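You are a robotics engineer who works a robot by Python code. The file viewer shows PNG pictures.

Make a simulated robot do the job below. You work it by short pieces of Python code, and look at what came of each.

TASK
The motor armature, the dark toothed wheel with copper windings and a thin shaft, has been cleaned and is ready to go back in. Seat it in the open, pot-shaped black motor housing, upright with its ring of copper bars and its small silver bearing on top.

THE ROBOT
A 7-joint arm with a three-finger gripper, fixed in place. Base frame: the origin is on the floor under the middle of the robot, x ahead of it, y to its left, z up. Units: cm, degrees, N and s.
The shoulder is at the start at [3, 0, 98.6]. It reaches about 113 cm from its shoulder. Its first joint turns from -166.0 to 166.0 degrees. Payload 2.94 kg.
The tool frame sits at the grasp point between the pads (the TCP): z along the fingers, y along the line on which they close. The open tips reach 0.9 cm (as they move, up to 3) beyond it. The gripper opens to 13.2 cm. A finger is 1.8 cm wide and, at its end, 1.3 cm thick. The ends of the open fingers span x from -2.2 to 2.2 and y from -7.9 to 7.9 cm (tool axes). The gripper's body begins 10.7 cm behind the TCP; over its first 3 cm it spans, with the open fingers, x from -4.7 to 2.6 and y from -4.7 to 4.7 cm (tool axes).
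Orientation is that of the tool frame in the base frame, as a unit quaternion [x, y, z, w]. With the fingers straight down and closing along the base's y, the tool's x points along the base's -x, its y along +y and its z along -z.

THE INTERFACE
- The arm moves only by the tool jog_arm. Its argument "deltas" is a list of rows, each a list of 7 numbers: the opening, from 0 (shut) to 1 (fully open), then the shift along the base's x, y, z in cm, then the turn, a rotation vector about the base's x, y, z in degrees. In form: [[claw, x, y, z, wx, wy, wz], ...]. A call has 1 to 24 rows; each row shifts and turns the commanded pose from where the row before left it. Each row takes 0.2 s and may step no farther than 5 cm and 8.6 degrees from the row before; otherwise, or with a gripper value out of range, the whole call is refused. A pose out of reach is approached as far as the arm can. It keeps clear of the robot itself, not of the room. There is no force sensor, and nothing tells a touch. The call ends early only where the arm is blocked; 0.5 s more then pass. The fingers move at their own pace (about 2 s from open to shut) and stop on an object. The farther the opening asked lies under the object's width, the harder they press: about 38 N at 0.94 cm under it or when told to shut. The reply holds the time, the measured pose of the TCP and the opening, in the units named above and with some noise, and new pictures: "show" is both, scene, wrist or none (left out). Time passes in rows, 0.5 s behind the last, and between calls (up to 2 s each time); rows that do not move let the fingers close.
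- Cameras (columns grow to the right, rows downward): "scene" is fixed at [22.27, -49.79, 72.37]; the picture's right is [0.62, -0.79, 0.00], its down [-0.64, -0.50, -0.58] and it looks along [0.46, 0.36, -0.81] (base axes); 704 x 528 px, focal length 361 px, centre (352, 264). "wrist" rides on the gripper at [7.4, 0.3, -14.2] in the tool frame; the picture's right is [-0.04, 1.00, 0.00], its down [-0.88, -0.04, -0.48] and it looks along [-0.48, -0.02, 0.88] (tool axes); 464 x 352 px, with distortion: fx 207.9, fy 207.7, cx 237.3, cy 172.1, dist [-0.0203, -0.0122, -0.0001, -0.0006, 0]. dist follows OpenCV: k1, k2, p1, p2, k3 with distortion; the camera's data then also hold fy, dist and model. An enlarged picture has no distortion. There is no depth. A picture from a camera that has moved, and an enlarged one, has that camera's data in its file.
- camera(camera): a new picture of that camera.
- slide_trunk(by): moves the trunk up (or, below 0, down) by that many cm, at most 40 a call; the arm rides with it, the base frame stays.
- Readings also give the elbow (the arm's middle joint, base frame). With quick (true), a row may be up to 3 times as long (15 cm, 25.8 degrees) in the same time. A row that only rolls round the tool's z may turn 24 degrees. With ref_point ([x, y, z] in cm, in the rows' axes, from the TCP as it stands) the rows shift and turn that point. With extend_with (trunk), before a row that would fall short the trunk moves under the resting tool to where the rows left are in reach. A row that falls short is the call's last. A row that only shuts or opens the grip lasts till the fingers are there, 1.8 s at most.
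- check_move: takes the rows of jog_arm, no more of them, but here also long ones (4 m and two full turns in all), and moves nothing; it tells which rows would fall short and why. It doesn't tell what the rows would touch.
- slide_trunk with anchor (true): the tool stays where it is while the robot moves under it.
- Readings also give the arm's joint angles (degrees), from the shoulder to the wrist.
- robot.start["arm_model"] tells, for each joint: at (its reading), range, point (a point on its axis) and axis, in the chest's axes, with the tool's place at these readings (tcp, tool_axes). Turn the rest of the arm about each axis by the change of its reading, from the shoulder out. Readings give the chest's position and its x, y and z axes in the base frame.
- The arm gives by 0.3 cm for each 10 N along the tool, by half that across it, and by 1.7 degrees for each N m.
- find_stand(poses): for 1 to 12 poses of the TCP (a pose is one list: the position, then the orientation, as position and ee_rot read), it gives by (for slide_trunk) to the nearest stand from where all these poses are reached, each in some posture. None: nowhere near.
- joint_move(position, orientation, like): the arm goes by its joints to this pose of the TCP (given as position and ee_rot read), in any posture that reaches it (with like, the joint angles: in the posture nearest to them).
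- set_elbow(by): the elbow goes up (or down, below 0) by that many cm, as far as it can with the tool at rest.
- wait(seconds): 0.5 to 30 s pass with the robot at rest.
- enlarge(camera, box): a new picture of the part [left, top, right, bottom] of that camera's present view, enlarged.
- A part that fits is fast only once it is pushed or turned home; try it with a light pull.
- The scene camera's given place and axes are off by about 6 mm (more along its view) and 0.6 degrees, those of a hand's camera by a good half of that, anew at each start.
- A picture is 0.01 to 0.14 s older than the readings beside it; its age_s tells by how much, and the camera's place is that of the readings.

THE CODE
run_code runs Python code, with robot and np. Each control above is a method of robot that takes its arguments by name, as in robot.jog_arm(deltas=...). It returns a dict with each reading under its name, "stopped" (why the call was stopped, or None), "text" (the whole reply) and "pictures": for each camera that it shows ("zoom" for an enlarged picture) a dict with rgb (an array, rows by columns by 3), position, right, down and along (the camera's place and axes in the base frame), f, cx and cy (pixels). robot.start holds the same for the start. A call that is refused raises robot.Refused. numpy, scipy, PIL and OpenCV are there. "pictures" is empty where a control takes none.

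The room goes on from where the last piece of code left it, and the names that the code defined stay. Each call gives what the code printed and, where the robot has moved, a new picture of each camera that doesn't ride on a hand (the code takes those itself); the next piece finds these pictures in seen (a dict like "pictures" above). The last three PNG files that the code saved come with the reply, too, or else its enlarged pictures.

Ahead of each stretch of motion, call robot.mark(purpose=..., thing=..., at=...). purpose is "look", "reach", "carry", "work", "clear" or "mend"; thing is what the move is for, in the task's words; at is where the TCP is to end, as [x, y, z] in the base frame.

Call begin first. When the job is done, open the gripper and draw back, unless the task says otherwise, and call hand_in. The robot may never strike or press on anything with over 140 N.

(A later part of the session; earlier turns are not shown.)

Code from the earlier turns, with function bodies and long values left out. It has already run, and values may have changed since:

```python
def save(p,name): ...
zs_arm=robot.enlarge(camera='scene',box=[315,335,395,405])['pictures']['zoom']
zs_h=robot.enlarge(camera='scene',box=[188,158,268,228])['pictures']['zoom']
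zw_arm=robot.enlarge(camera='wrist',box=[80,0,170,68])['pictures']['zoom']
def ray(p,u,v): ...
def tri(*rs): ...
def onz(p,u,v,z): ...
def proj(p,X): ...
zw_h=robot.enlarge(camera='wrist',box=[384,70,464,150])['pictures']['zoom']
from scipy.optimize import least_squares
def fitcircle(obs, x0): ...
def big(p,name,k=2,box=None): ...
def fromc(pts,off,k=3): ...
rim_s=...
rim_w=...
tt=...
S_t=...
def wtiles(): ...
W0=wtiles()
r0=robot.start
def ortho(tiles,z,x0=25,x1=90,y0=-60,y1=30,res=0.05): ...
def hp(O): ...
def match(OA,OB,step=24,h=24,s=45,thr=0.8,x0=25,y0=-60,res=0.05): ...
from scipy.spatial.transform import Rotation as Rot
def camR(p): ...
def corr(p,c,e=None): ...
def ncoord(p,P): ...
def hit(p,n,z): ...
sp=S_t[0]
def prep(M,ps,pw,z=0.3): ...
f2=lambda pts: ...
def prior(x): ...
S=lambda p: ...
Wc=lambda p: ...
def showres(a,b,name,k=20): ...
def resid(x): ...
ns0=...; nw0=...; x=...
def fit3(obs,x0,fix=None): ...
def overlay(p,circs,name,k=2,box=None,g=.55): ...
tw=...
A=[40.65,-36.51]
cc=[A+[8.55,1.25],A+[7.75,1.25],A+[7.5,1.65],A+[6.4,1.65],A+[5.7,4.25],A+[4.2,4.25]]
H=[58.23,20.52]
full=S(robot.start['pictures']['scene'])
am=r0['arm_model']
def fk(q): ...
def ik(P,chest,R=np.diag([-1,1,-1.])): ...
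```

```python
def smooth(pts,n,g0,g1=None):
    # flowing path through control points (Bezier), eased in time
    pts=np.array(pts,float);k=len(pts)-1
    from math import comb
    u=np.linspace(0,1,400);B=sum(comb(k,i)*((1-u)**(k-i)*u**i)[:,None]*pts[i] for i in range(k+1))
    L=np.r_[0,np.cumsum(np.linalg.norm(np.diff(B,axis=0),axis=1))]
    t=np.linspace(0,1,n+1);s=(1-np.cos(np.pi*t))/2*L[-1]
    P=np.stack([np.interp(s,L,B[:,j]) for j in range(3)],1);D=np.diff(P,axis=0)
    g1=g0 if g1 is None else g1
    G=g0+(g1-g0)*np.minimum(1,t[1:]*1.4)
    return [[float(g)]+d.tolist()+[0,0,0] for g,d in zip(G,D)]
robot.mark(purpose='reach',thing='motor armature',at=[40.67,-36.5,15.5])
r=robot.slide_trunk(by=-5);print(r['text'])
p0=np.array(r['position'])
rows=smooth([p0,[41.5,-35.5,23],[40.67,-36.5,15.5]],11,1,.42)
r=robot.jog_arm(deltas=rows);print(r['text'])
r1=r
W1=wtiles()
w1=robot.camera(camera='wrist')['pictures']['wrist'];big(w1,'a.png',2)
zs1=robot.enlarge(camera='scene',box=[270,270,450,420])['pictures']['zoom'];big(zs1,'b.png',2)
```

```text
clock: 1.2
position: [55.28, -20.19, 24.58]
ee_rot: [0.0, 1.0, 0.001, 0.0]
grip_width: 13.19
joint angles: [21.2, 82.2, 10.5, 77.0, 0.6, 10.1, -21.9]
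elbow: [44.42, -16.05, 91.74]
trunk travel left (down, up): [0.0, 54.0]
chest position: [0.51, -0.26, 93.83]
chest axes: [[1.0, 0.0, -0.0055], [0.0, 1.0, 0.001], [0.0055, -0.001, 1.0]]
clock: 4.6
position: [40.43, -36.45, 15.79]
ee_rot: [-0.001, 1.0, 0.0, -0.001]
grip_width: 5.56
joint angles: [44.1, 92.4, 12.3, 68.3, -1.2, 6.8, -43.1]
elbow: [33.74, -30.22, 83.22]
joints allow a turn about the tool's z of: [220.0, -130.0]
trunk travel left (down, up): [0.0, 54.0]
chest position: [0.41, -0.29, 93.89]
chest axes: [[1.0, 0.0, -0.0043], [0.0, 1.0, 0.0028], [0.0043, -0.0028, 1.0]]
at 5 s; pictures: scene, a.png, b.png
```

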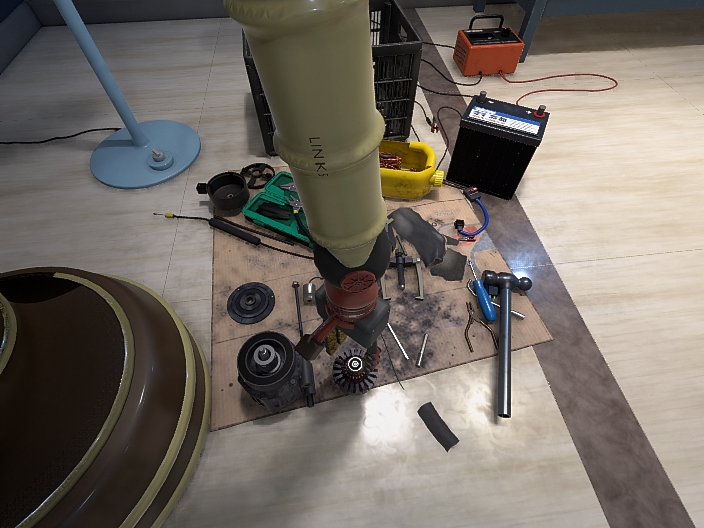

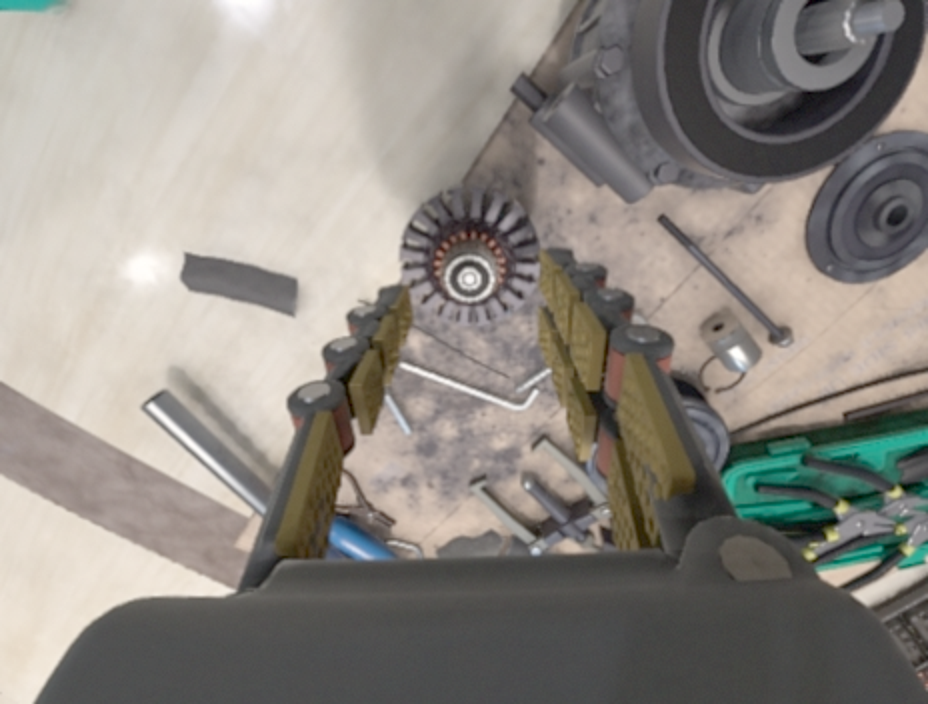

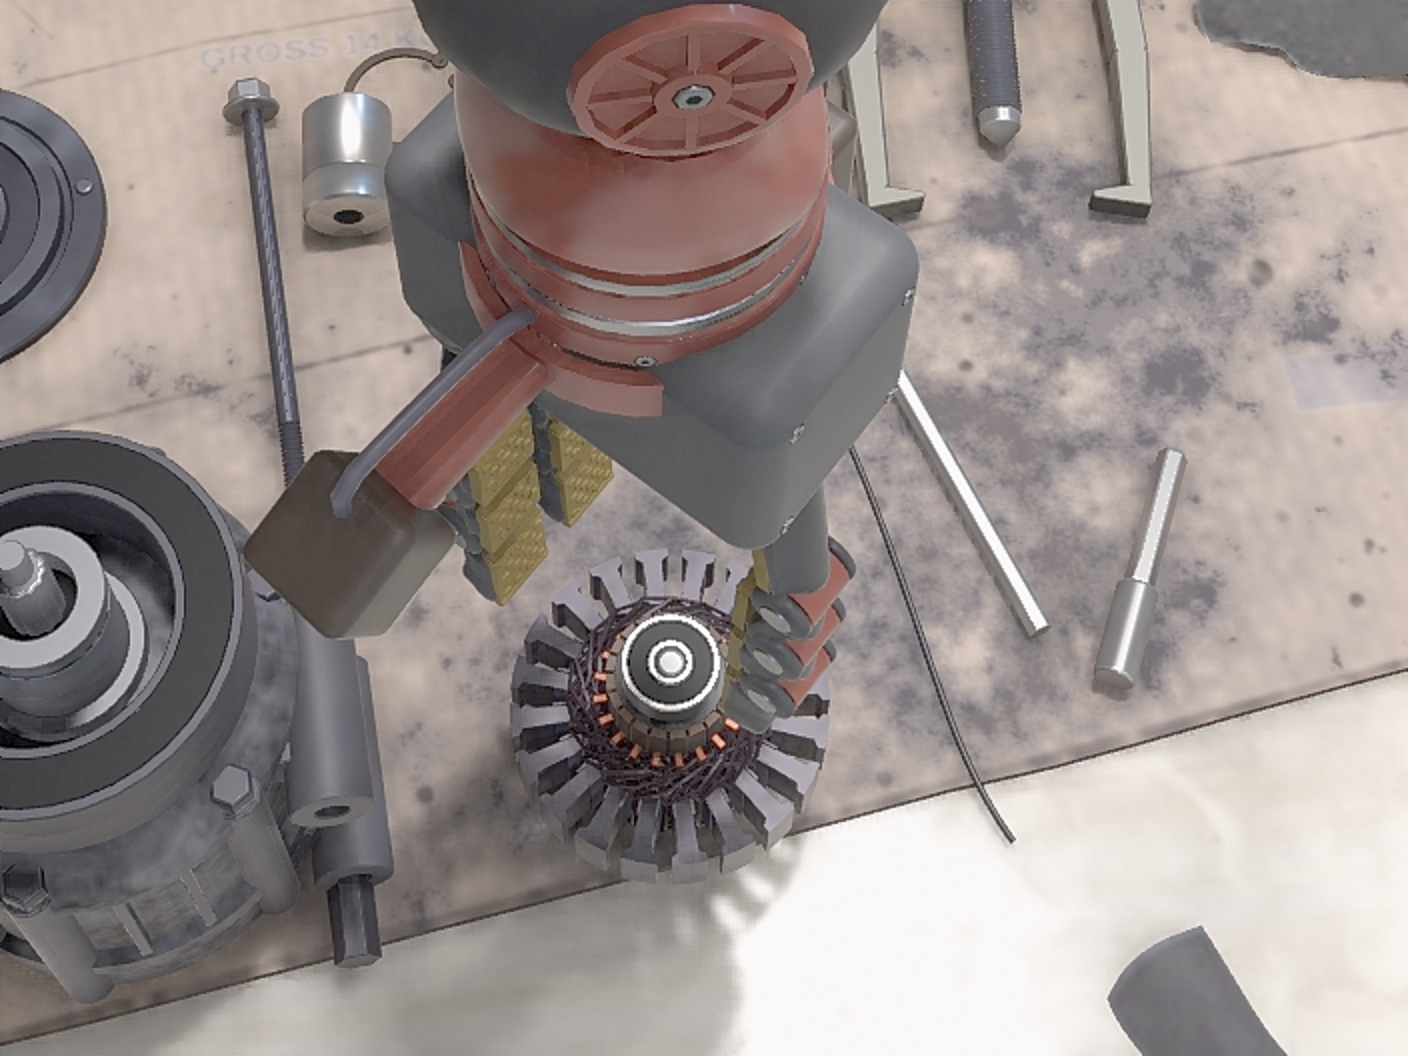

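```python
zw1=robot.enlarge(camera='wrist',box=[180,85,300,195])['pictures']['zoom'];big(zw1,'a.png',3)
zs1b=robot.enlarge(camera='scene',box=[315,325,395,400])['pictures']['zoom'];big(zs1b,'b.png',2)
print({k:v for k,v in zw1.items() if k!='rgb'})
Os_c=ortho([S(p) for p in S_t],0.47)
def getmatch(Wt,thr=.8):
    Wcs=[Wc(p) for p in Wt]
    O=ortho(Wcs,0.47);M=match(Os_c,O,s=14,thr=thr)
    ns,nw=prep(M,S(sp),Wcs[0],0.47)
    return ns,nw,M
ns1,nw1,M1=getmatch(W1);print(len(M1),np.median(M1[:,2:4]-M1[:,:2],0))
views=[dict(p=W0[0],ns=ns0,nw=nw0),dict(p=W1[0],ns=ns1,nw=nw1)]
def vres(x,i):
    v=views[i];a=hit(corr(sp,x[:6]),v['ns'],x[12])
    return (ncoord(corr(v['p'],x[6:12],x[13+6*i:19+6*i]),a)-v['nw'])[:,:2]/0.001
extra=[]
def allres(x):
    n=len(views)
    return np.concatenate([vres(x,i).ravel() for i in range(n)]+[prior(x)]+[np.r_[x[13+6*i:16+6*i]/.06,x[16+6*i:19+6*i]/.1] for i in range(n)]+[f(x) for f in extra])
def solve(x):
    x=np.r_[x,np.zeros(13+6*len(views)-len(x))]
    x=least_squares(allres,x,loss='cauchy').x
    for th in (2.5,1.3):
        for i,v in enumerate(views):
            g=np.linalg.norm(vres(x,i),axis=1)<th;v['ns'],v['nw']=v['ns'][g],v['nw'][g]
        s=least_squares(allres,x);x=s.x
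    print(x[:13].round(2));print(x[13:].reshape(-1,6).round(2));print([(len(v['ns']),np.std(vres(x,i)).round(2)) for i,v in enumerate(views)])
    print('sd',np.sqrt(np.diag(np.linalg.inv(s.jac.T@s.jac)))[:13].round(2))
    return x
x=solve(x);cs,cw=x[:6],x[6:12]
```

```text
{'position': array([ 33.14, -36.1 ,  29.92]), 'right': array([ 0.0414,  0.9992, -0.0019]), 'down': array([ 0.88  , -0.0356,  0.4735]), 'along': array([ 0.4731, -0.0213, -0.8807]), 'f': 665.2, 'cx': 223.0, 'cy': 280.9, 'age_s': 0.071}
216 [-0.04459975 -0.06203456]
[ 0.47  0.24 -0.35 -0.39 -0.22 -0.18  0.21 -0.05  0.01 -0.17 -0.06  0.24
  0.43]
[[-0.01  0.    0.01 -0.   -0.03 -0.06]
 [ 0.01  0.01 -0.01  0.01 -0.    0.02]]
[(246, np.float64(0.24)), (184, np.float64(0.27))]
sd [0.22 0.2  0.26 0.04 0.1  0.13 0.22 0.2  0.18 0.08 0.1  0.14 0.16]
at 5 s; pictures: a.png, b.png
```

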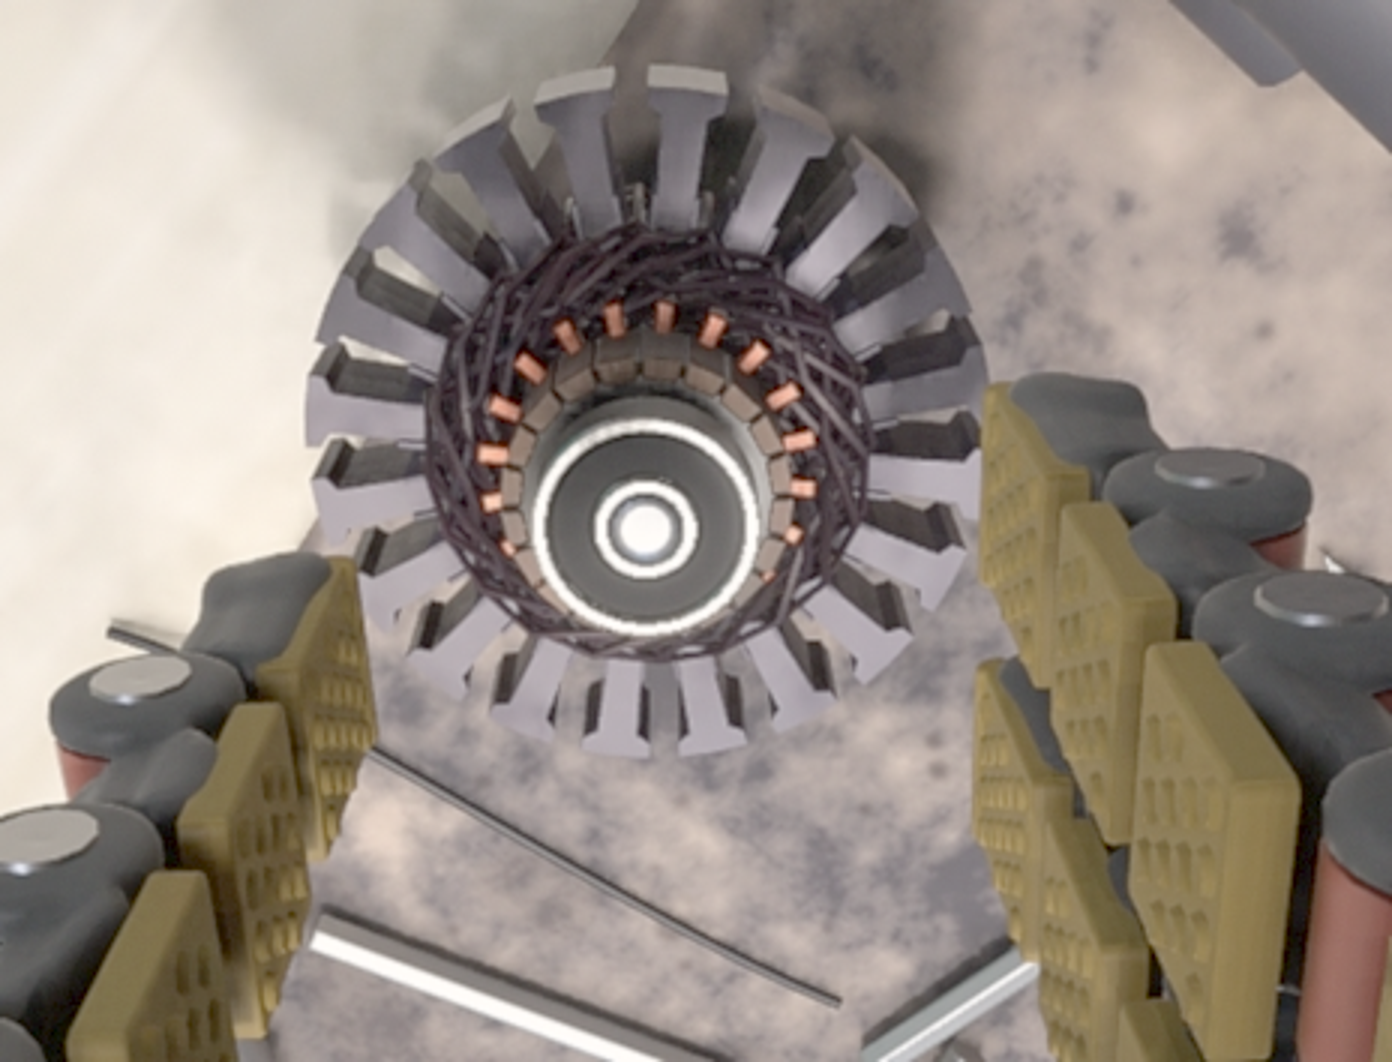

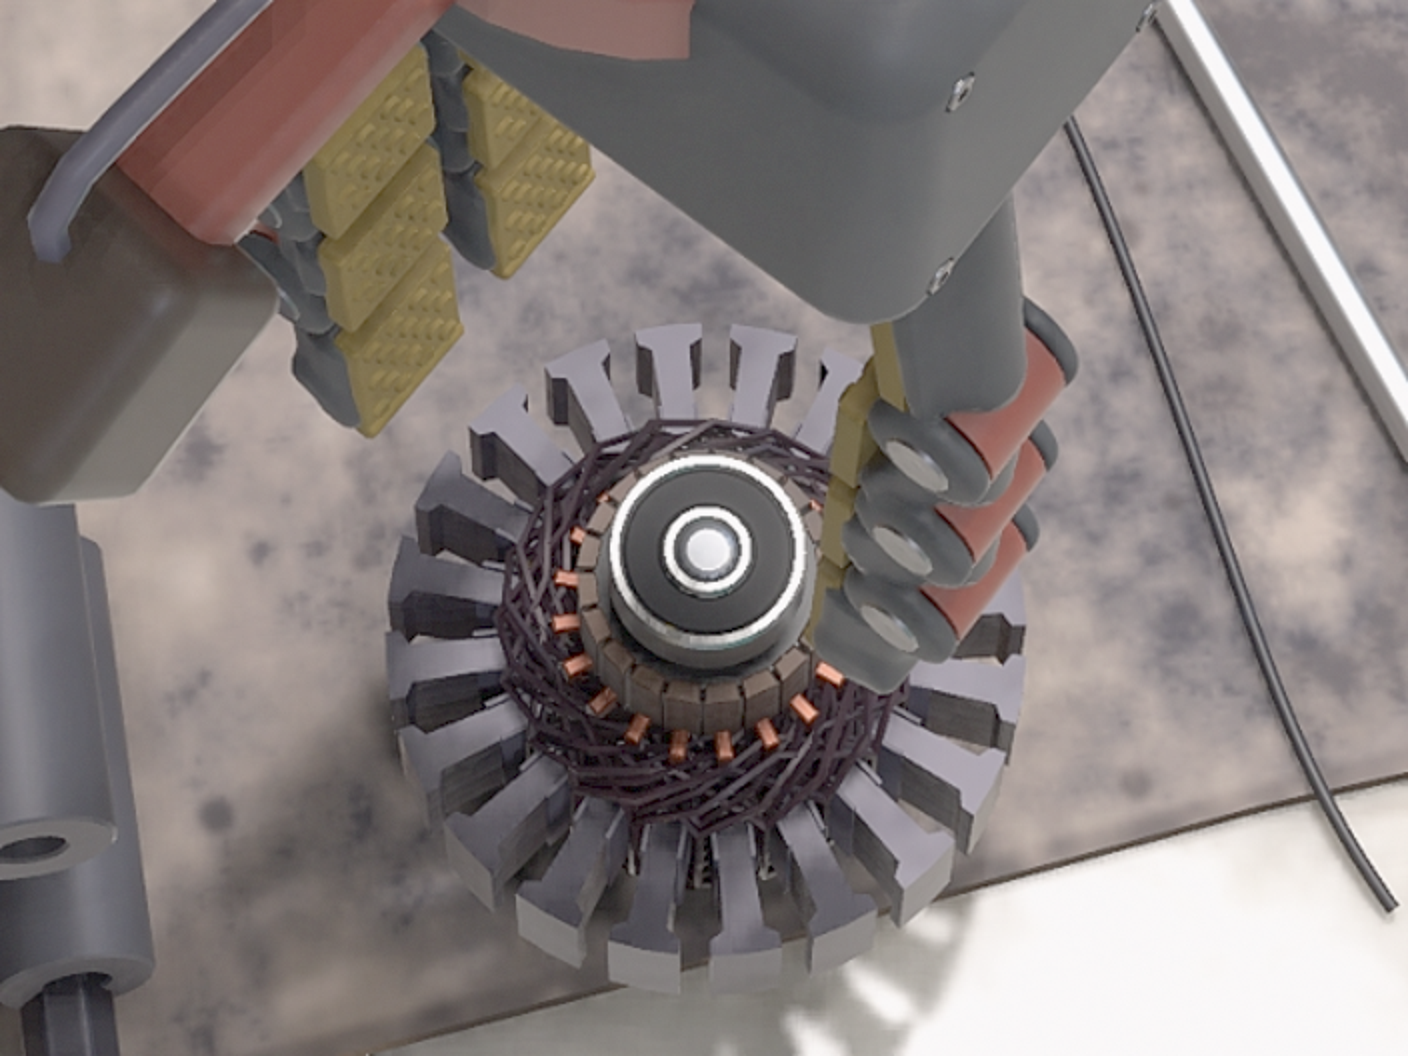

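```python
def Wv(p,i): return corr(p,cw,x[13+6*i:19+6*i])
T1=np.array(r1['position']);R1=Rot.from_quat(r1['ee_rot']).as_matrix()
f3=lambda pts:fromc(pts,(0,0),3)
t1s=f2([(372,437),(463,328),(507,279),(594,175)]);t1w=f3([(985,388),(983,582),(977,665),(974,815)]);t1w1=f3([(354,560),(378,742)])
for a,b in zip(t1s,t1w):
    X,e=tri(ray(S(zs1b),*a),ray(Wv(zw1,1),*b));print('tip',((X-T1)@R1).round(2),np.round(e,2))
for zt in (2.7,2.9):
    print(zt,[((onz(Wv(zw1,1),*b,T1[2]-zt)-T1)@R1).round(2) for b in t1w+t1w1])
top1=f3([(645,529)])[0]
print('top',tri(ray(S(zs_arm),353.5,218.5),ray(Wv(zw_arm,0),176.5,68),ray(Wv(zw1,1),*top1)))
print(T1)
```

```text
tip [2.44 3.06 2.95] [0. 0.]
tip [0.66 3.09 2.96] [0.01 0.01]
tip [-0.16  3.06  2.95] [0.01 0.01]
tip [-2.07  3.19  3.52] [0.04 0.04]
2.7 [array([2.5 , 3.03, 2.71]), array([0.75, 3.06, 2.7 ]), array([-0.06,  3.02,  2.7 ]), array([-1.6 ,  3.04,  2.7 ]), array([ 1.22, -2.53,  2.7 ]), array([-0.57, -2.53,  2.7 ])]
2.9 [array([2.45, 3.05, 2.9 ]), array([0.67, 3.09, 2.9 ]), array([-0.14,  3.05,  2.9 ]), array([-1.71,  3.06,  2.9 ]), array([ 1.14, -2.57,  2.9 ]), array([-0.67, -2.56,  2.9 ])]
top (array([ 40.61995927, -36.52640008,   8.58949913]), [np.float64(0.017000584123488417), np.float64(0.016105954593594454), np.float64(0.009481515611159062)])
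[ 40.43 -36.45  15.79]
at 5 s; pictures: none, as the robot has not moved
```

```python
def ang(p,X,uv): return (proj(p,X)-np.array(uv)).ravel()/p['f']/0.001
def fing(x):
    P=np.array([[2.2,2.8,2.93],[.4,2.8,2.93],[-.4,2.8,2.93],[.9,-2.8,2.93],[-.9,-2.8,2.93]])
    return ang(corr(zw1,x[6:12]),T1+P@R1.T,t1w[:3]+t1w1)/3
extra=[fing]
x=solve(x);cs,cw=x[:6],x[6:12];print(fing(x).round(1))
for a,b in zip(t1s,t1w):
    X,e=tri(ray(S(zs1b),*a),ray(Wv(zw1,1),*b));print('tip',((X-T1)@R1).round(2),np.round(e,2))
Atop,e=tri(ray(S(zs_arm),353.5,218.5),ray(Wv(zw_arm,0),176.5,68),ray(Wv(zw1,1),*top1));print(Atop,e)
print('teeth',fitcircle([(S(zs_arm),tt),(Wv(zw_arm,0),tw)],[40.6,-36.5,5.7,4.2])[0])
# hooks: centres of their top faces
hs=fromc([(355,463),(350,535),(372,603),(411,661),(468,706),(537,733),(608,735),(678,713),(737,673),(780,616),(803,550),(807,481)],(160,80))
hw=f3([(673,42),(731,84),(778,143),(811,210),(829,281),(826,347),(810,407),(772,450),(727,474),(672,476),(616,461)])
print('hooks',fitcircle([(S(zs_arm),hs),(Wv(zw_arm,0),hw)],[40.6,-36.5,6.5,1.8])[0])
print('bush',tri(ray(S(zs_h),370,287),ray(Wv(zw_h,0),286.5,191.5)))
print(fitcircle([(S(zs_h),rim_s),(Wv(zw_h,0),rim_w)],[56,16,10,5])[0])
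```

```text
[ 0.77  0.22 -0.26 -0.39 -0.19 -0.14 -0.01  0.16  0.18 -0.18 -0.09  0.27
  0.4 ]
[[-0.01 -0.    0.01  0.   -0.02 -0.06]
 [ 0.01  0.02 -0.01  0.02  0.01  0.02]]
[(246, np.float64(0.24)), (184, np.float64(0.27))]
sd [0.11 0.08 0.2  0.04 0.1  0.12 0.04 0.04 0.11 0.08 0.1  0.14 0.13]
[-0.1 -0.  -0.6  0.4 -0.   0.1  0.3  0.   0.2 -0.2]
tip [2.18 2.84 2.98] [0. 0.]
tip [0.41 2.86 2.99] [0.01 0.01]
tip [-0.42  2.83  2.99] [0. 0.]
tip [-2.32  2.96  3.55] [0.04 0.04]
[ 40.87189936 -36.75017062   8.5538895 ] [np.float64(0.016674156717084394), np.float64(0.016010211513537407), np.float64(0.009277522409818037)]
teeth [ 40.8959318  -36.73867057   5.56280421   4.26355998]
hooks [ 40.87967008 -36.76024844   6.43742339   1.8796926 ]
bush (array([58.44569438, 19.94094752,  2.94345178]), [np.float64(0.016140090016701854), np.float64(0.016140090016695027)])
[58.57652052 20.30373488  6.62914311  5.18718783]
at 5 s; pictures: none, as the robot has not moved
```

```python
tgt=np.array([40.88,-36.75,9.75])
robot.mark(purpose='reach',thing='motor armature',at=tgt.tolist())
rows=smooth([T1,[tgt[0],tgt[1],13],tgt],7,.42,.35)
r=robot.jog_arm(deltas=rows);print(r['text']);r2=r
zw2=robot.enlarge(camera='wrist',box=[165,100,305,230])['pictures']['zoom'];big(zw2,'a.png',3)
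zs2=robot.enlarge(camera='scene',box=[315,335,395,405])['pictures']['zoom'];big(zs2,'b.png',2)
```

```text
clock: 6.5
position: [40.89, -36.84, 9.53]
ee_rot: [-0.002, 1.0, 0.002, -0.002]
grip_width: 4.6
joint angles: [44.1, 103.1, 9.3, 56.5, 0.3, 11.1, -44.6]
elbow: [32.38, -28.51, 76.47]
joints allow a turn about the tool's z of: [220.0, -130.0]
trunk travel left (down, up): [0.0, 54.0]
chest position: [0.41, -0.29, 93.89]
chest axes: [[1.0, 0.0, -0.0043], [0.0, 1.0, 0.0027], [0.0043, -0.0027, 1.0]]
at 6 s; pictures: scene, a.png, b.png
```

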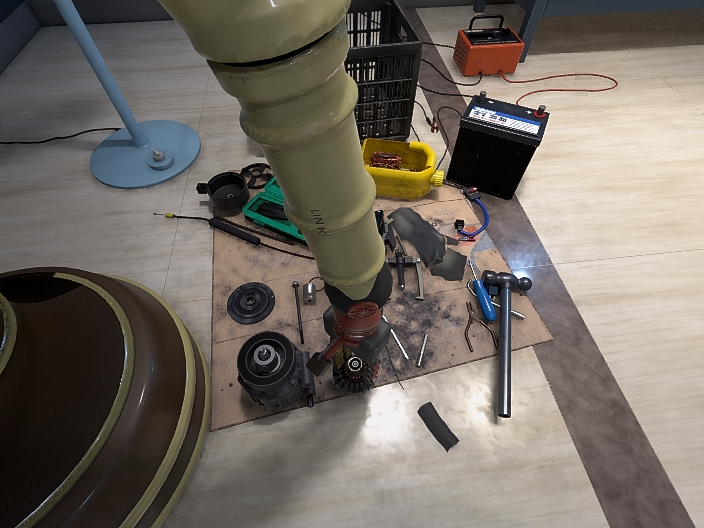

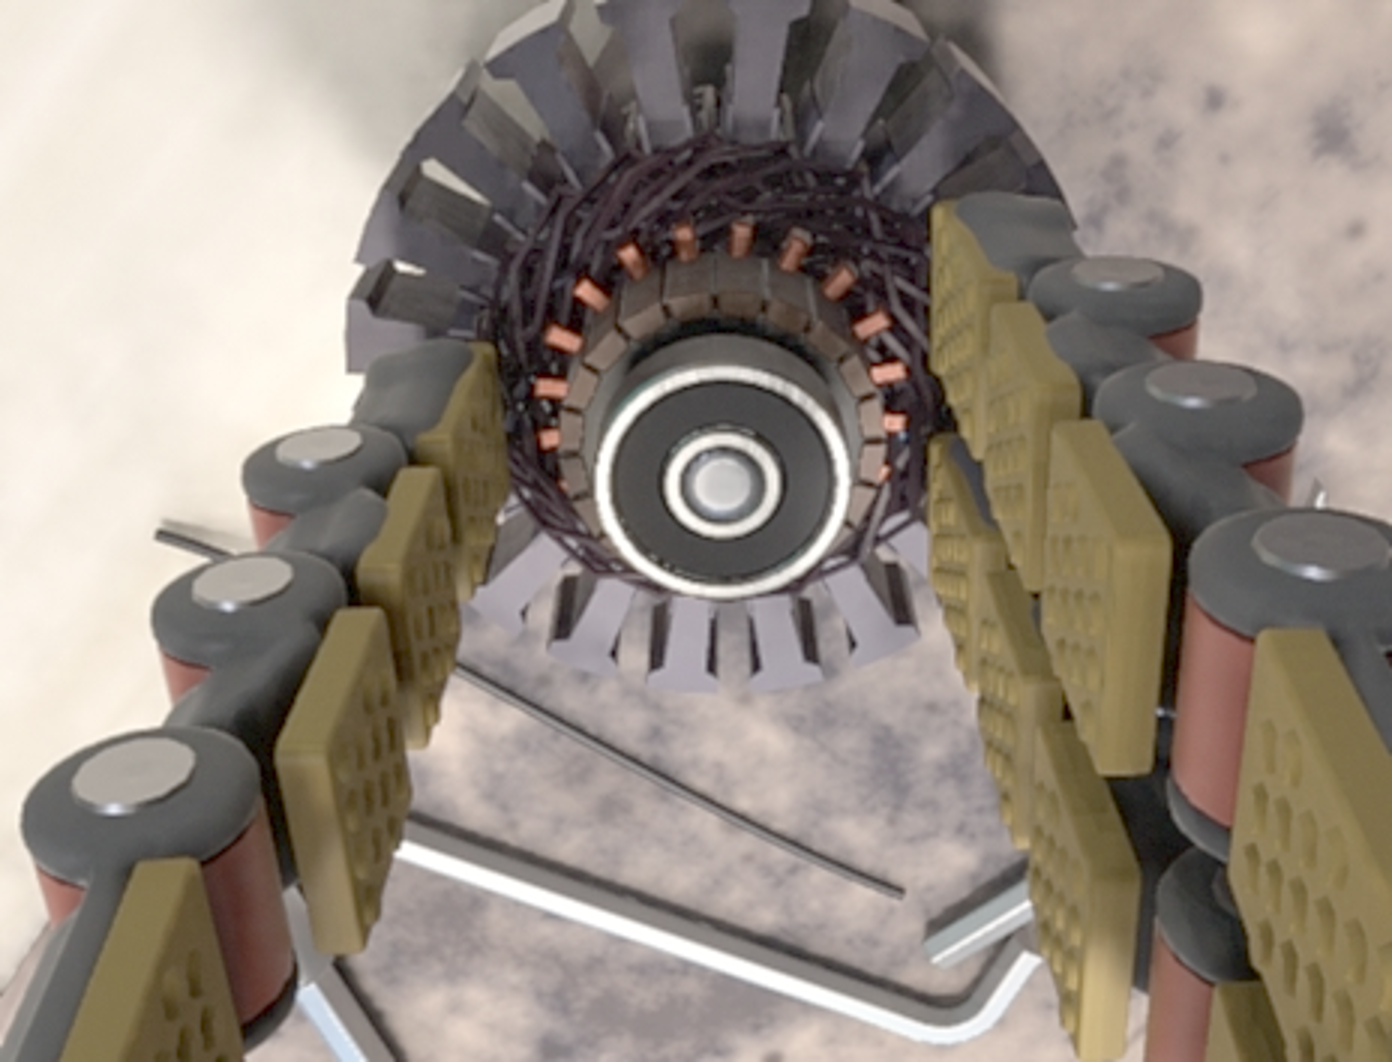

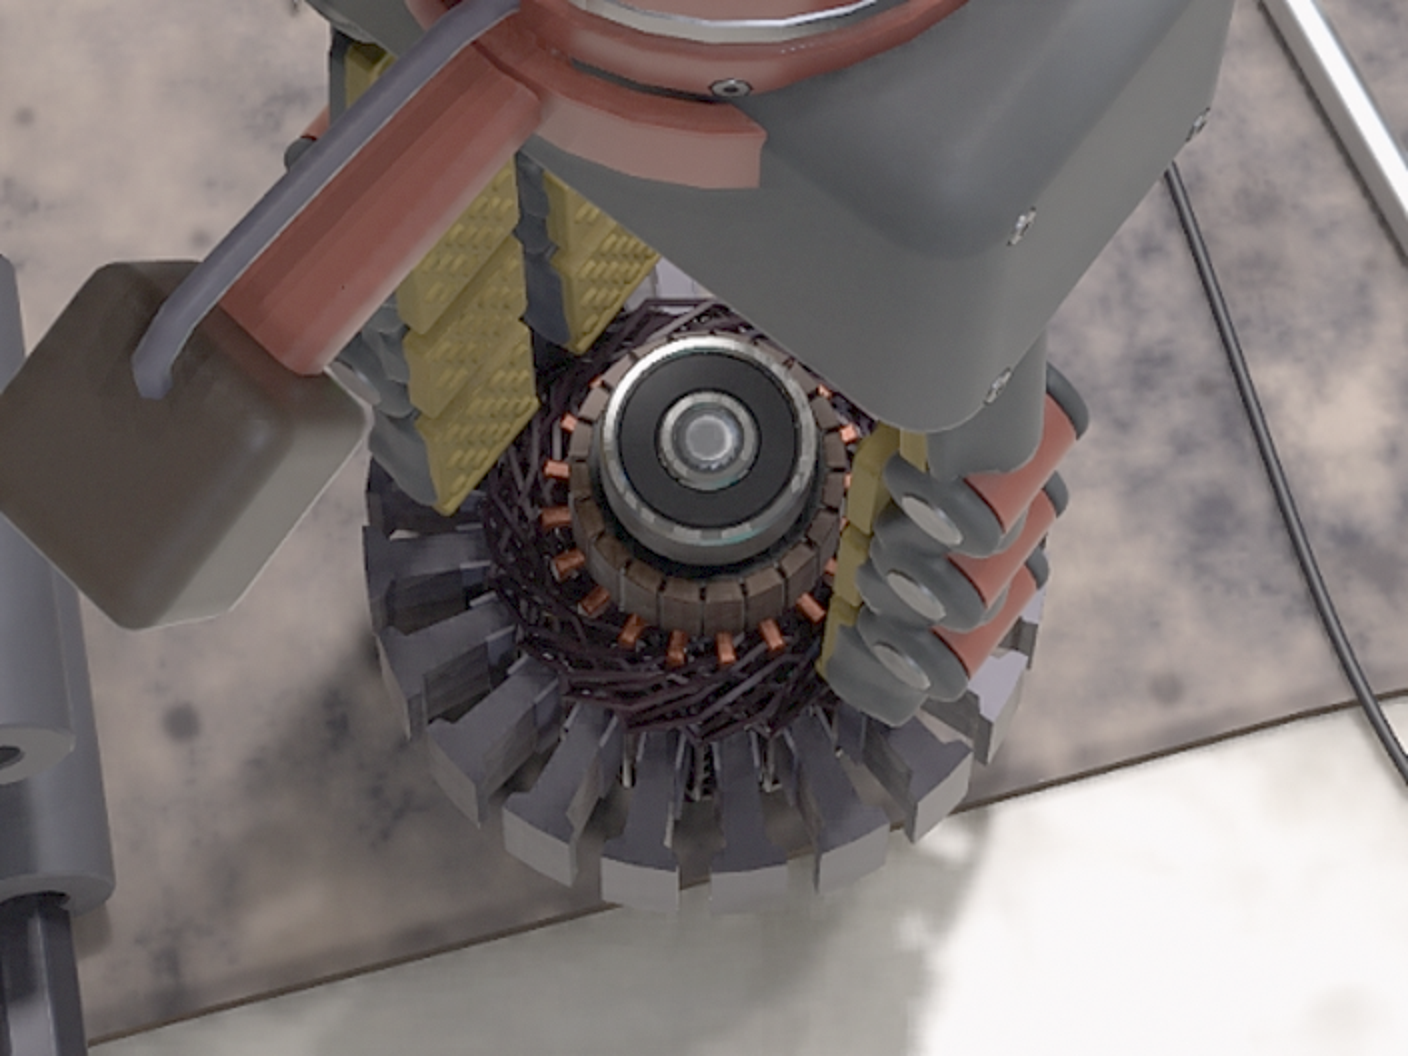

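```python
T2=np.array(r2['position']);R2=Rot.from_quat(r2['ee_rot']).as_matrix()
X=onz(Wc(zw2),*f3([(722,484)])[0],Atop[2]);print(X,((X-T2)@R2).round(2))
for a,b in zip(f2([(447,516),(538,404),(579,355)]),f3([(933,207),(934,372),(931,440)])):
    X,e=tri(ray(S(zs2),*a),ray(Wc(zw2),*b));print('tip',X.round(2),((X-T2)@R2).round(2),np.round(e,2))
```

```text
[ 40.86038335 -36.68873203   8.5538895 ] [0.03 0.15 0.98]
tip [ 38.71 -34.42   6.6 ] [2.15 2.41 2.95] [0.03 0.03]
tip [ 40.49 -34.41   6.65] [0.38 2.42 2.89] [0.04 0.04]
tip [ 41.28 -34.43   6.68] [-0.41  2.4   2.85] [0.03 0.03]
at 6 s; pictures: none, as the robot has not moved
```

```python
robot.mark(purpose='reach',thing='motor armature',at=[40.88,-36.75,9.63])
r=robot.jog_arm(deltas=[[.30,0,.09,.1,0,0,0],[.15,0,0,0,0,0,0],[.15,0,0,0,0,0,0]]);print(r['text']);r3=r
zw3=robot.enlarge(camera='wrist',box=[160,85,310,215])['pictures']['zoom'];big(zw3,'a.png',3)
zs3=robot.enlarge(camera='scene',box=[315,335,395,405])['pictures']['zoom'];big(zs3,'b.png',2)
```

```text
clock: 7.8
position: [40.96, -36.63, 9.68]
ee_rot: [-0.002, 1.0, -0.001, 0.0]
grip_width: 3.31
joint angles: [44.0, 102.7, 9.6, 57.1, 0.0, 10.3, -44.2]
elbow: [32.59, -28.31, 76.89]
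joints allow a turn about the tool's z of: [220.0, -130.0]
trunk travel left (down, up): [0.0, 54.0]
chest position: [0.41, -0.28, 93.89]
chest axes: [[1.0, 0.0, -0.0042], [0.0, 1.0, 0.0027], [0.0042, -0.0027, 1.0]]
at 8 s; pictures: scene, a.png, b.png
```

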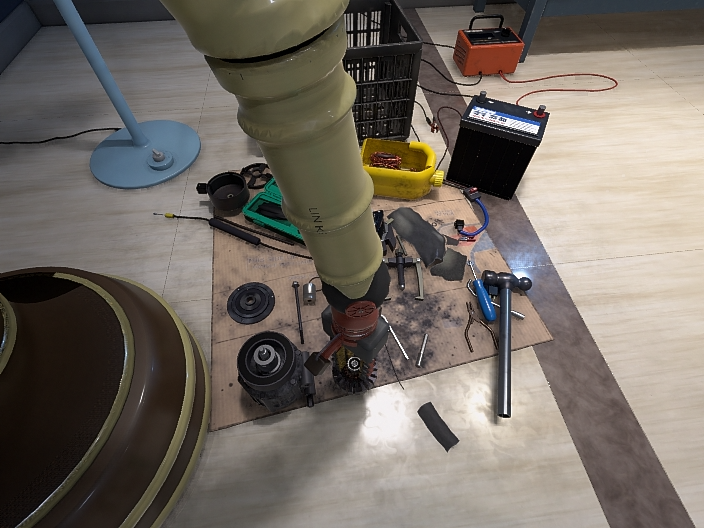

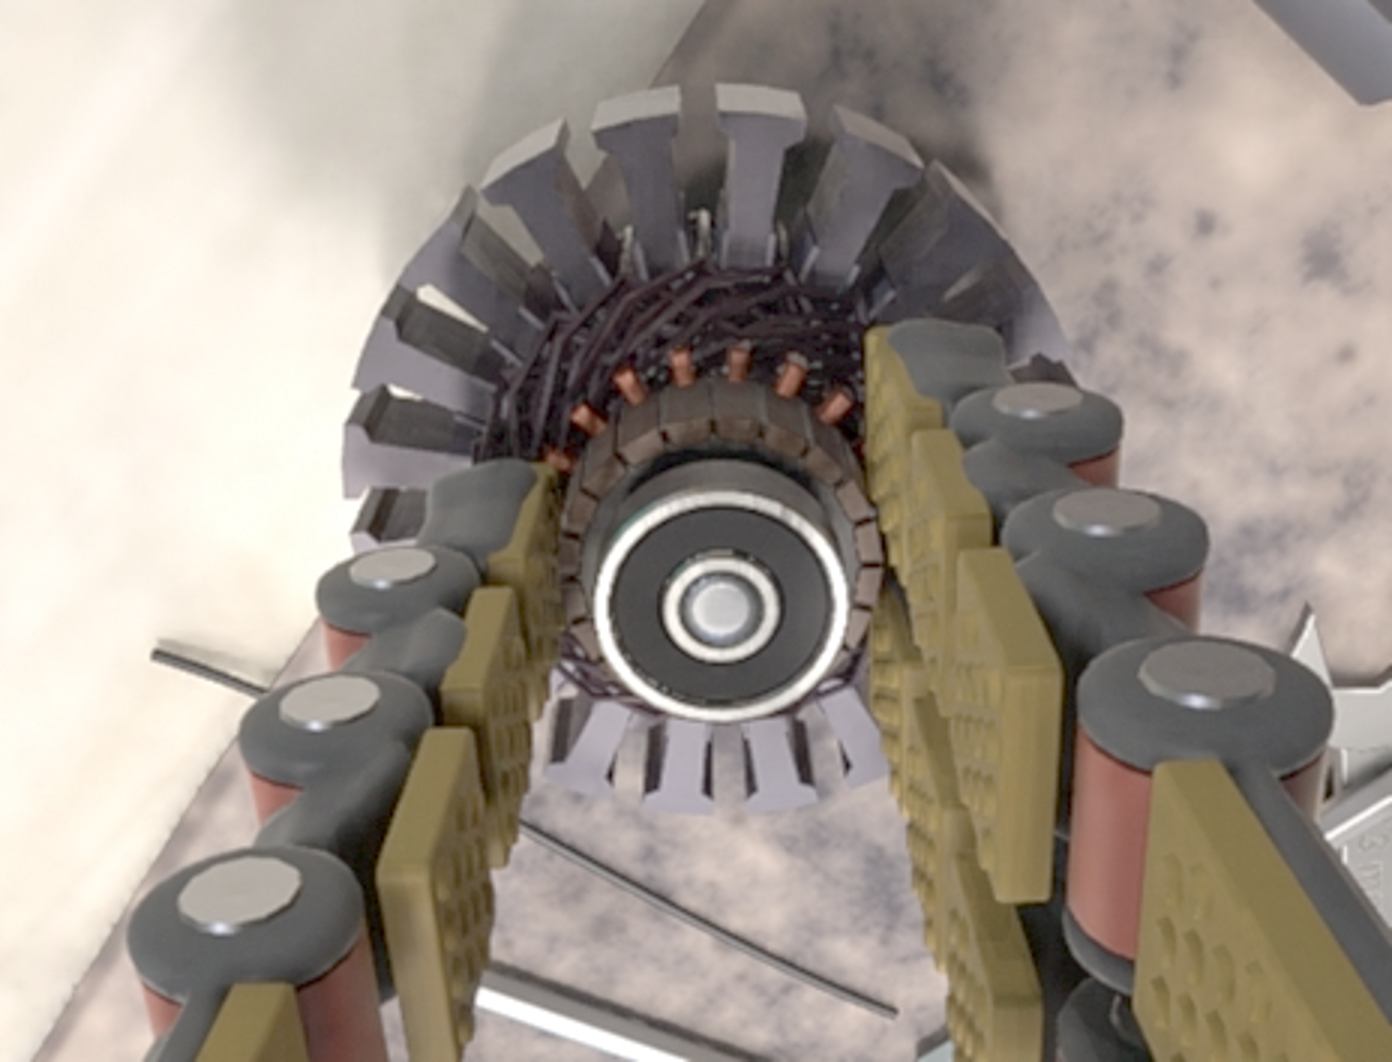

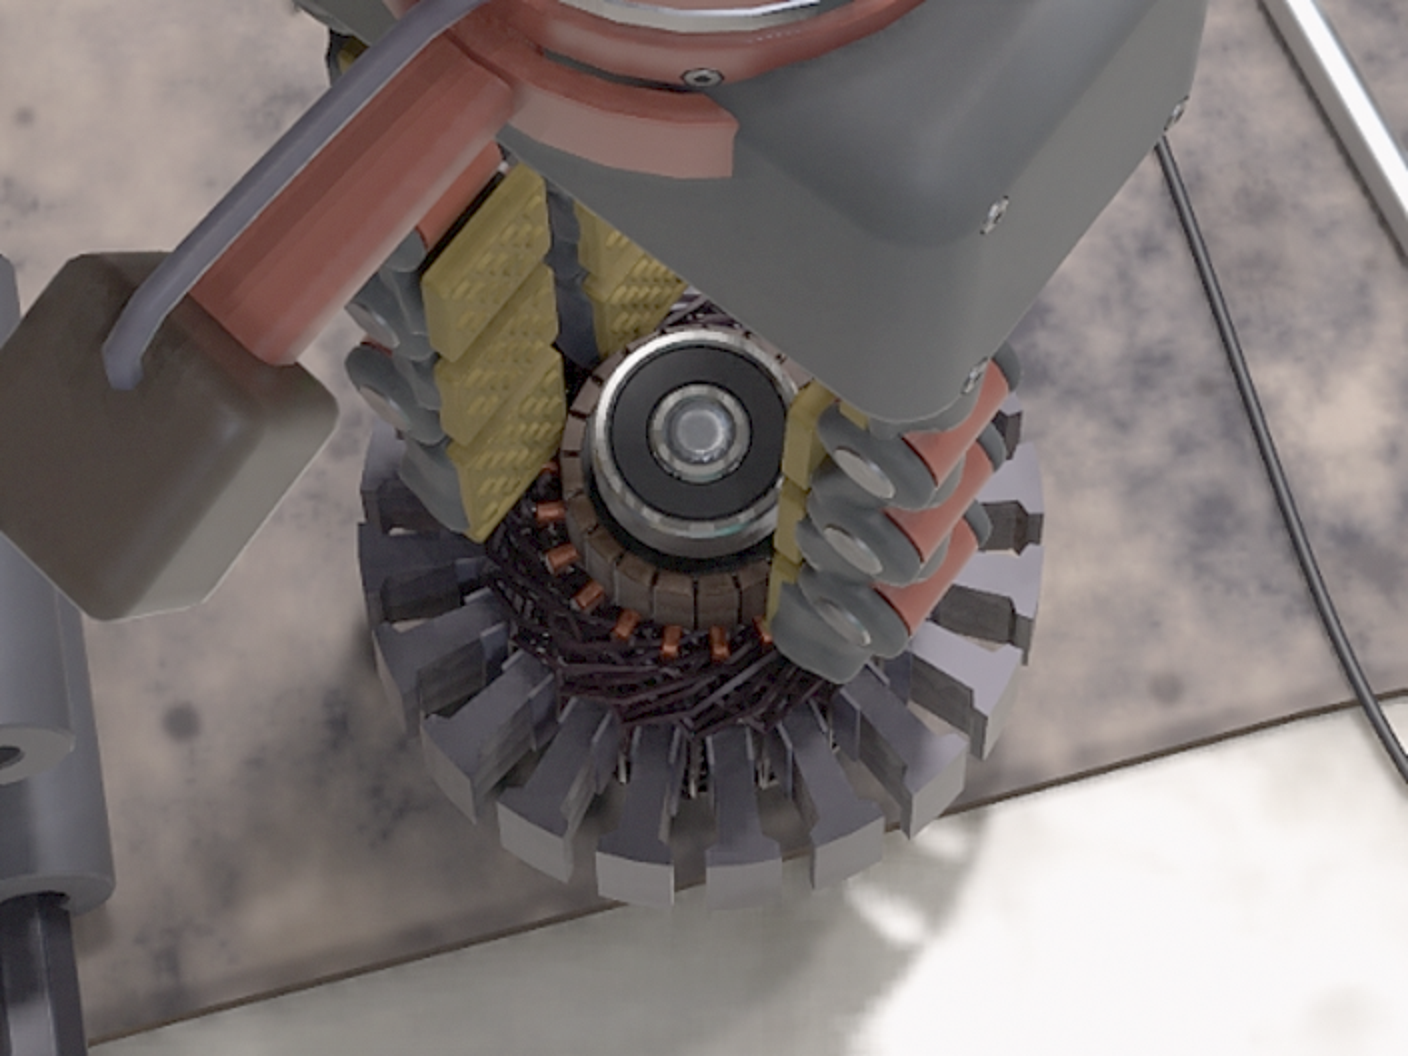

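```python
G=.15
T3=np.array(r3['position'])
robot.mark(purpose='carry',thing='motor armature',at=[42,-35.8,19])
rows=smooth([T3,T3+[0,0,6],T3+[0,0,8],[42,-35.8,19]],9,G)
r=robot.jog_arm(deltas=rows);print(r['text']);r4=r
zw4=robot.enlarge(camera='wrist',box=[160,85,310,215])['pictures']['zoom'];big(zw4,'a.png',3)
zs4=robot.enlarge(camera='scene',box=[300,300,420,420])['pictures']['zoom'];big(zs4,'b.png',2)
```

```text
clock: 9.9
position: [42.14, -35.79, 19.13]
ee_rot: [-0.002, 1.0, -0.001, 0.0]
grip_width: 3.31
joint angles: [42.6, 87.0, 14.2, 71.6, -0.4, 6.8, -42.4]
elbow: [34.92, -29.54, 86.46]
joints allow a turn about the tool's z of: [220.0, -130.0]
trunk travel left (down, up): [0.0, 54.0]
chest position: [0.46, -0.31, 93.89]
chest axes: [[1.0, 0.0, -0.0048], [0.0, 1.0, 0.003], [0.0048, -0.003, 1.0]]
at 10 s; pictures: scene, a.png, b.png
```

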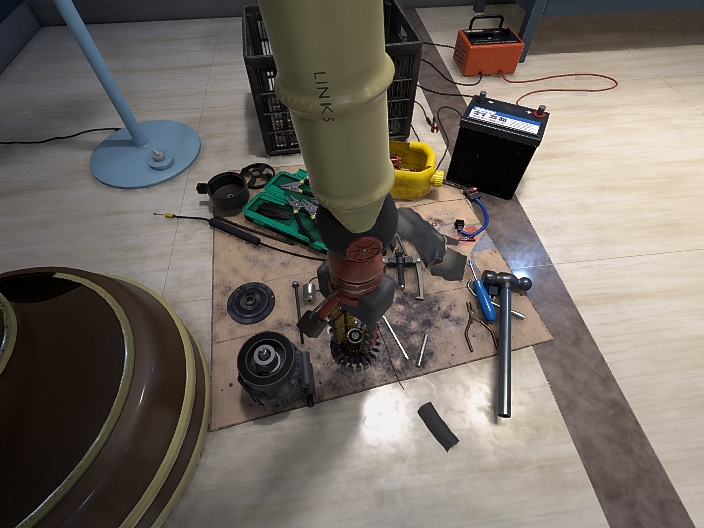

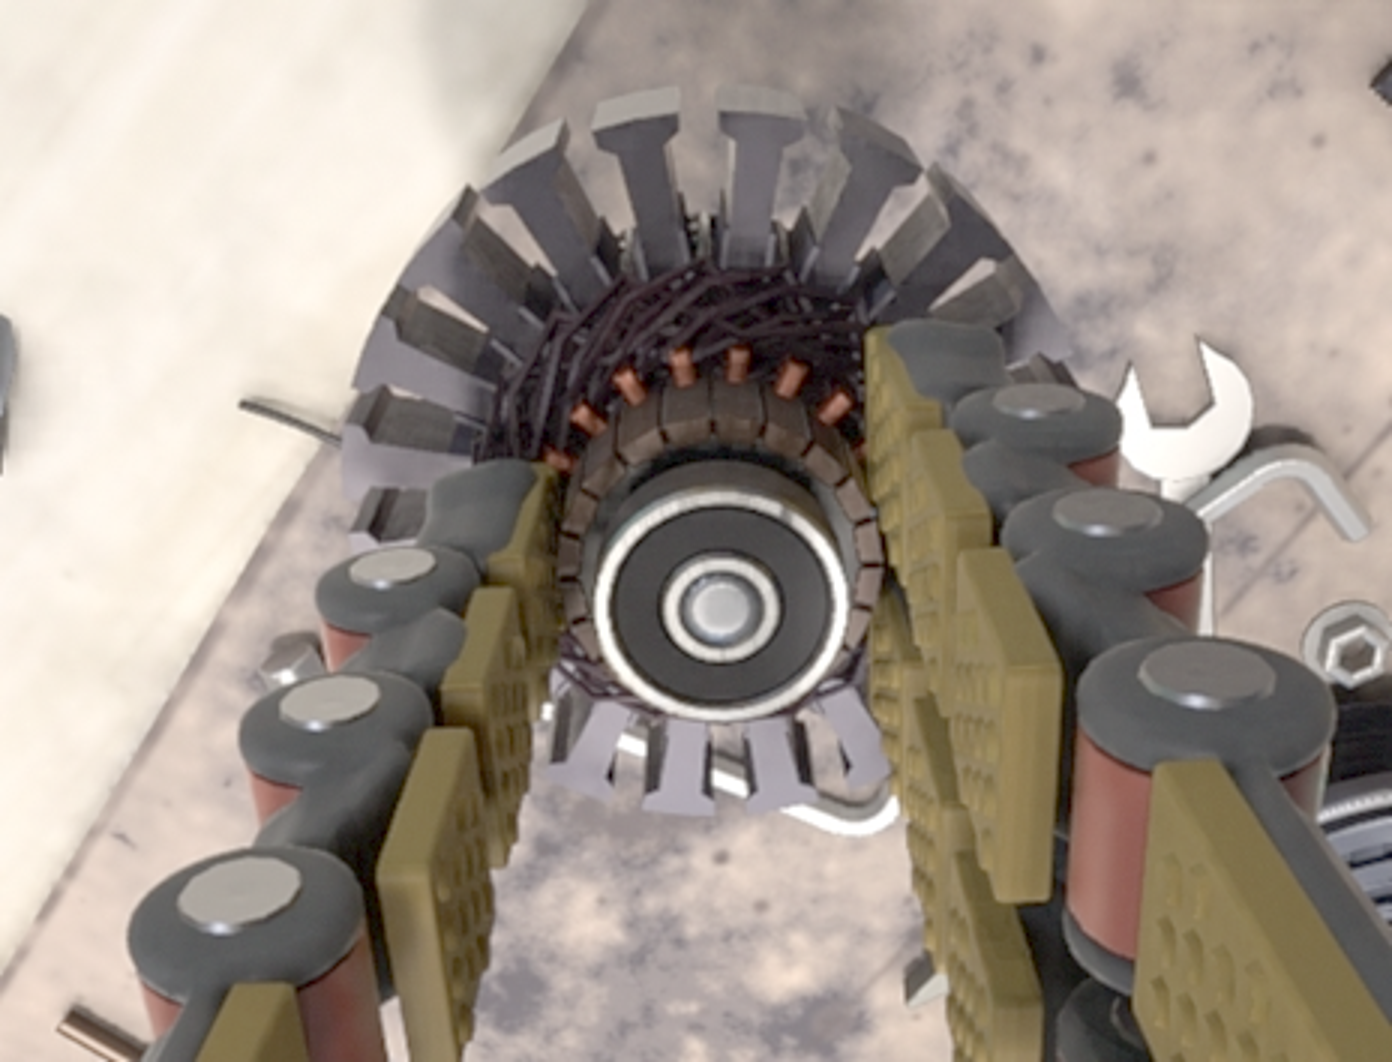

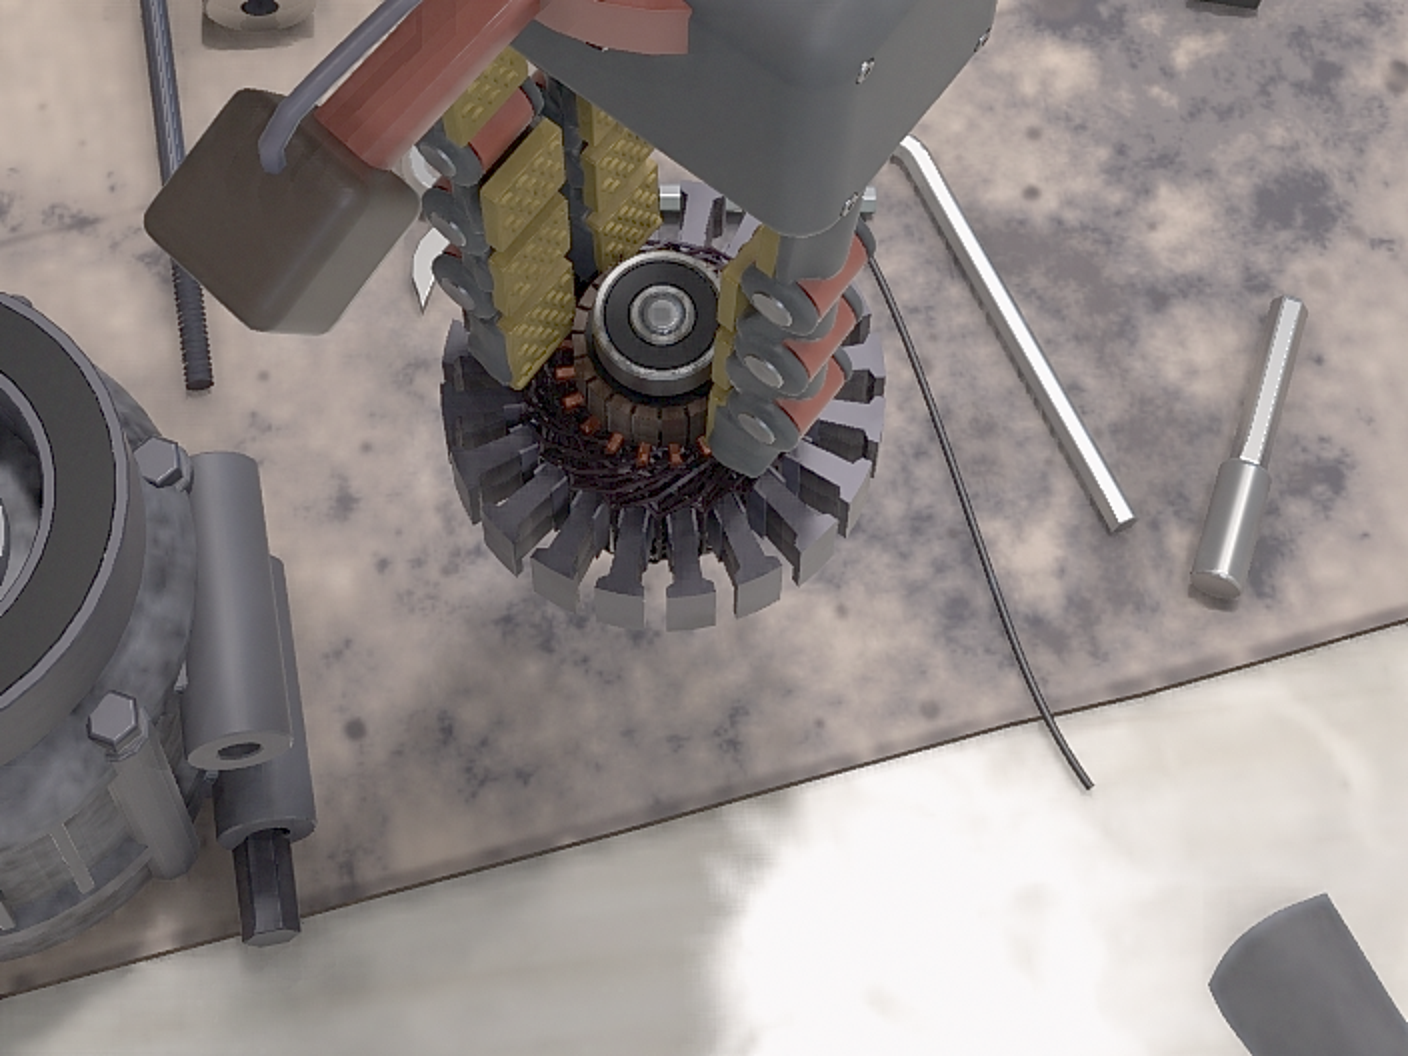

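```python
T4=np.array(r4['position'])
robot.mark(purpose='carry',thing='motor armature',at=[56.5,10.5,19])
rows=smooth([T4,[48,-20,21],[56.5,10.5,19]],20,G)
print(max(np.linalg.norm(q[1:4]) for q in rows));print(robot.check_move(deltas=rows)['text'])
r=robot.jog_arm(deltas=rows);print(r['text']);r5=r
W5=wtiles()
w5=robot.camera(camera='wrist')['pictures']['wrist'];big(w5,'a.png',2)
zs5=robot.enlarge(camera='scene',box=[180,120,320,230])['pictures']['zoom'];big(zs5,'b.png',2)
```

```text
3.796024631067906
every row is in reach
clock: 14.6
position: [56.22, 10.46, 18.9]
ee_rot: [-0.002, 1.0, -0.002, 0.0]
grip_width: 3.31
joint angles: [-11.1, 87.0, 13.7, 70.4, -0.8, 8.6, 11.8]
elbow: [45.56, 8.21, 86.05]
joints allow a turn about the tool's z of: [160.0, -180.0]
trunk travel left (down, up): [0.0, 54.0]
chest position: [0.57, 0.02, 93.28]
chest axes: [[1.0, 0.0, -0.0063], [0.0, 1.0, -0.002], [0.0063, 0.002, 1.0]]
at 15 s; pictures: scene, a.png, b.png
```

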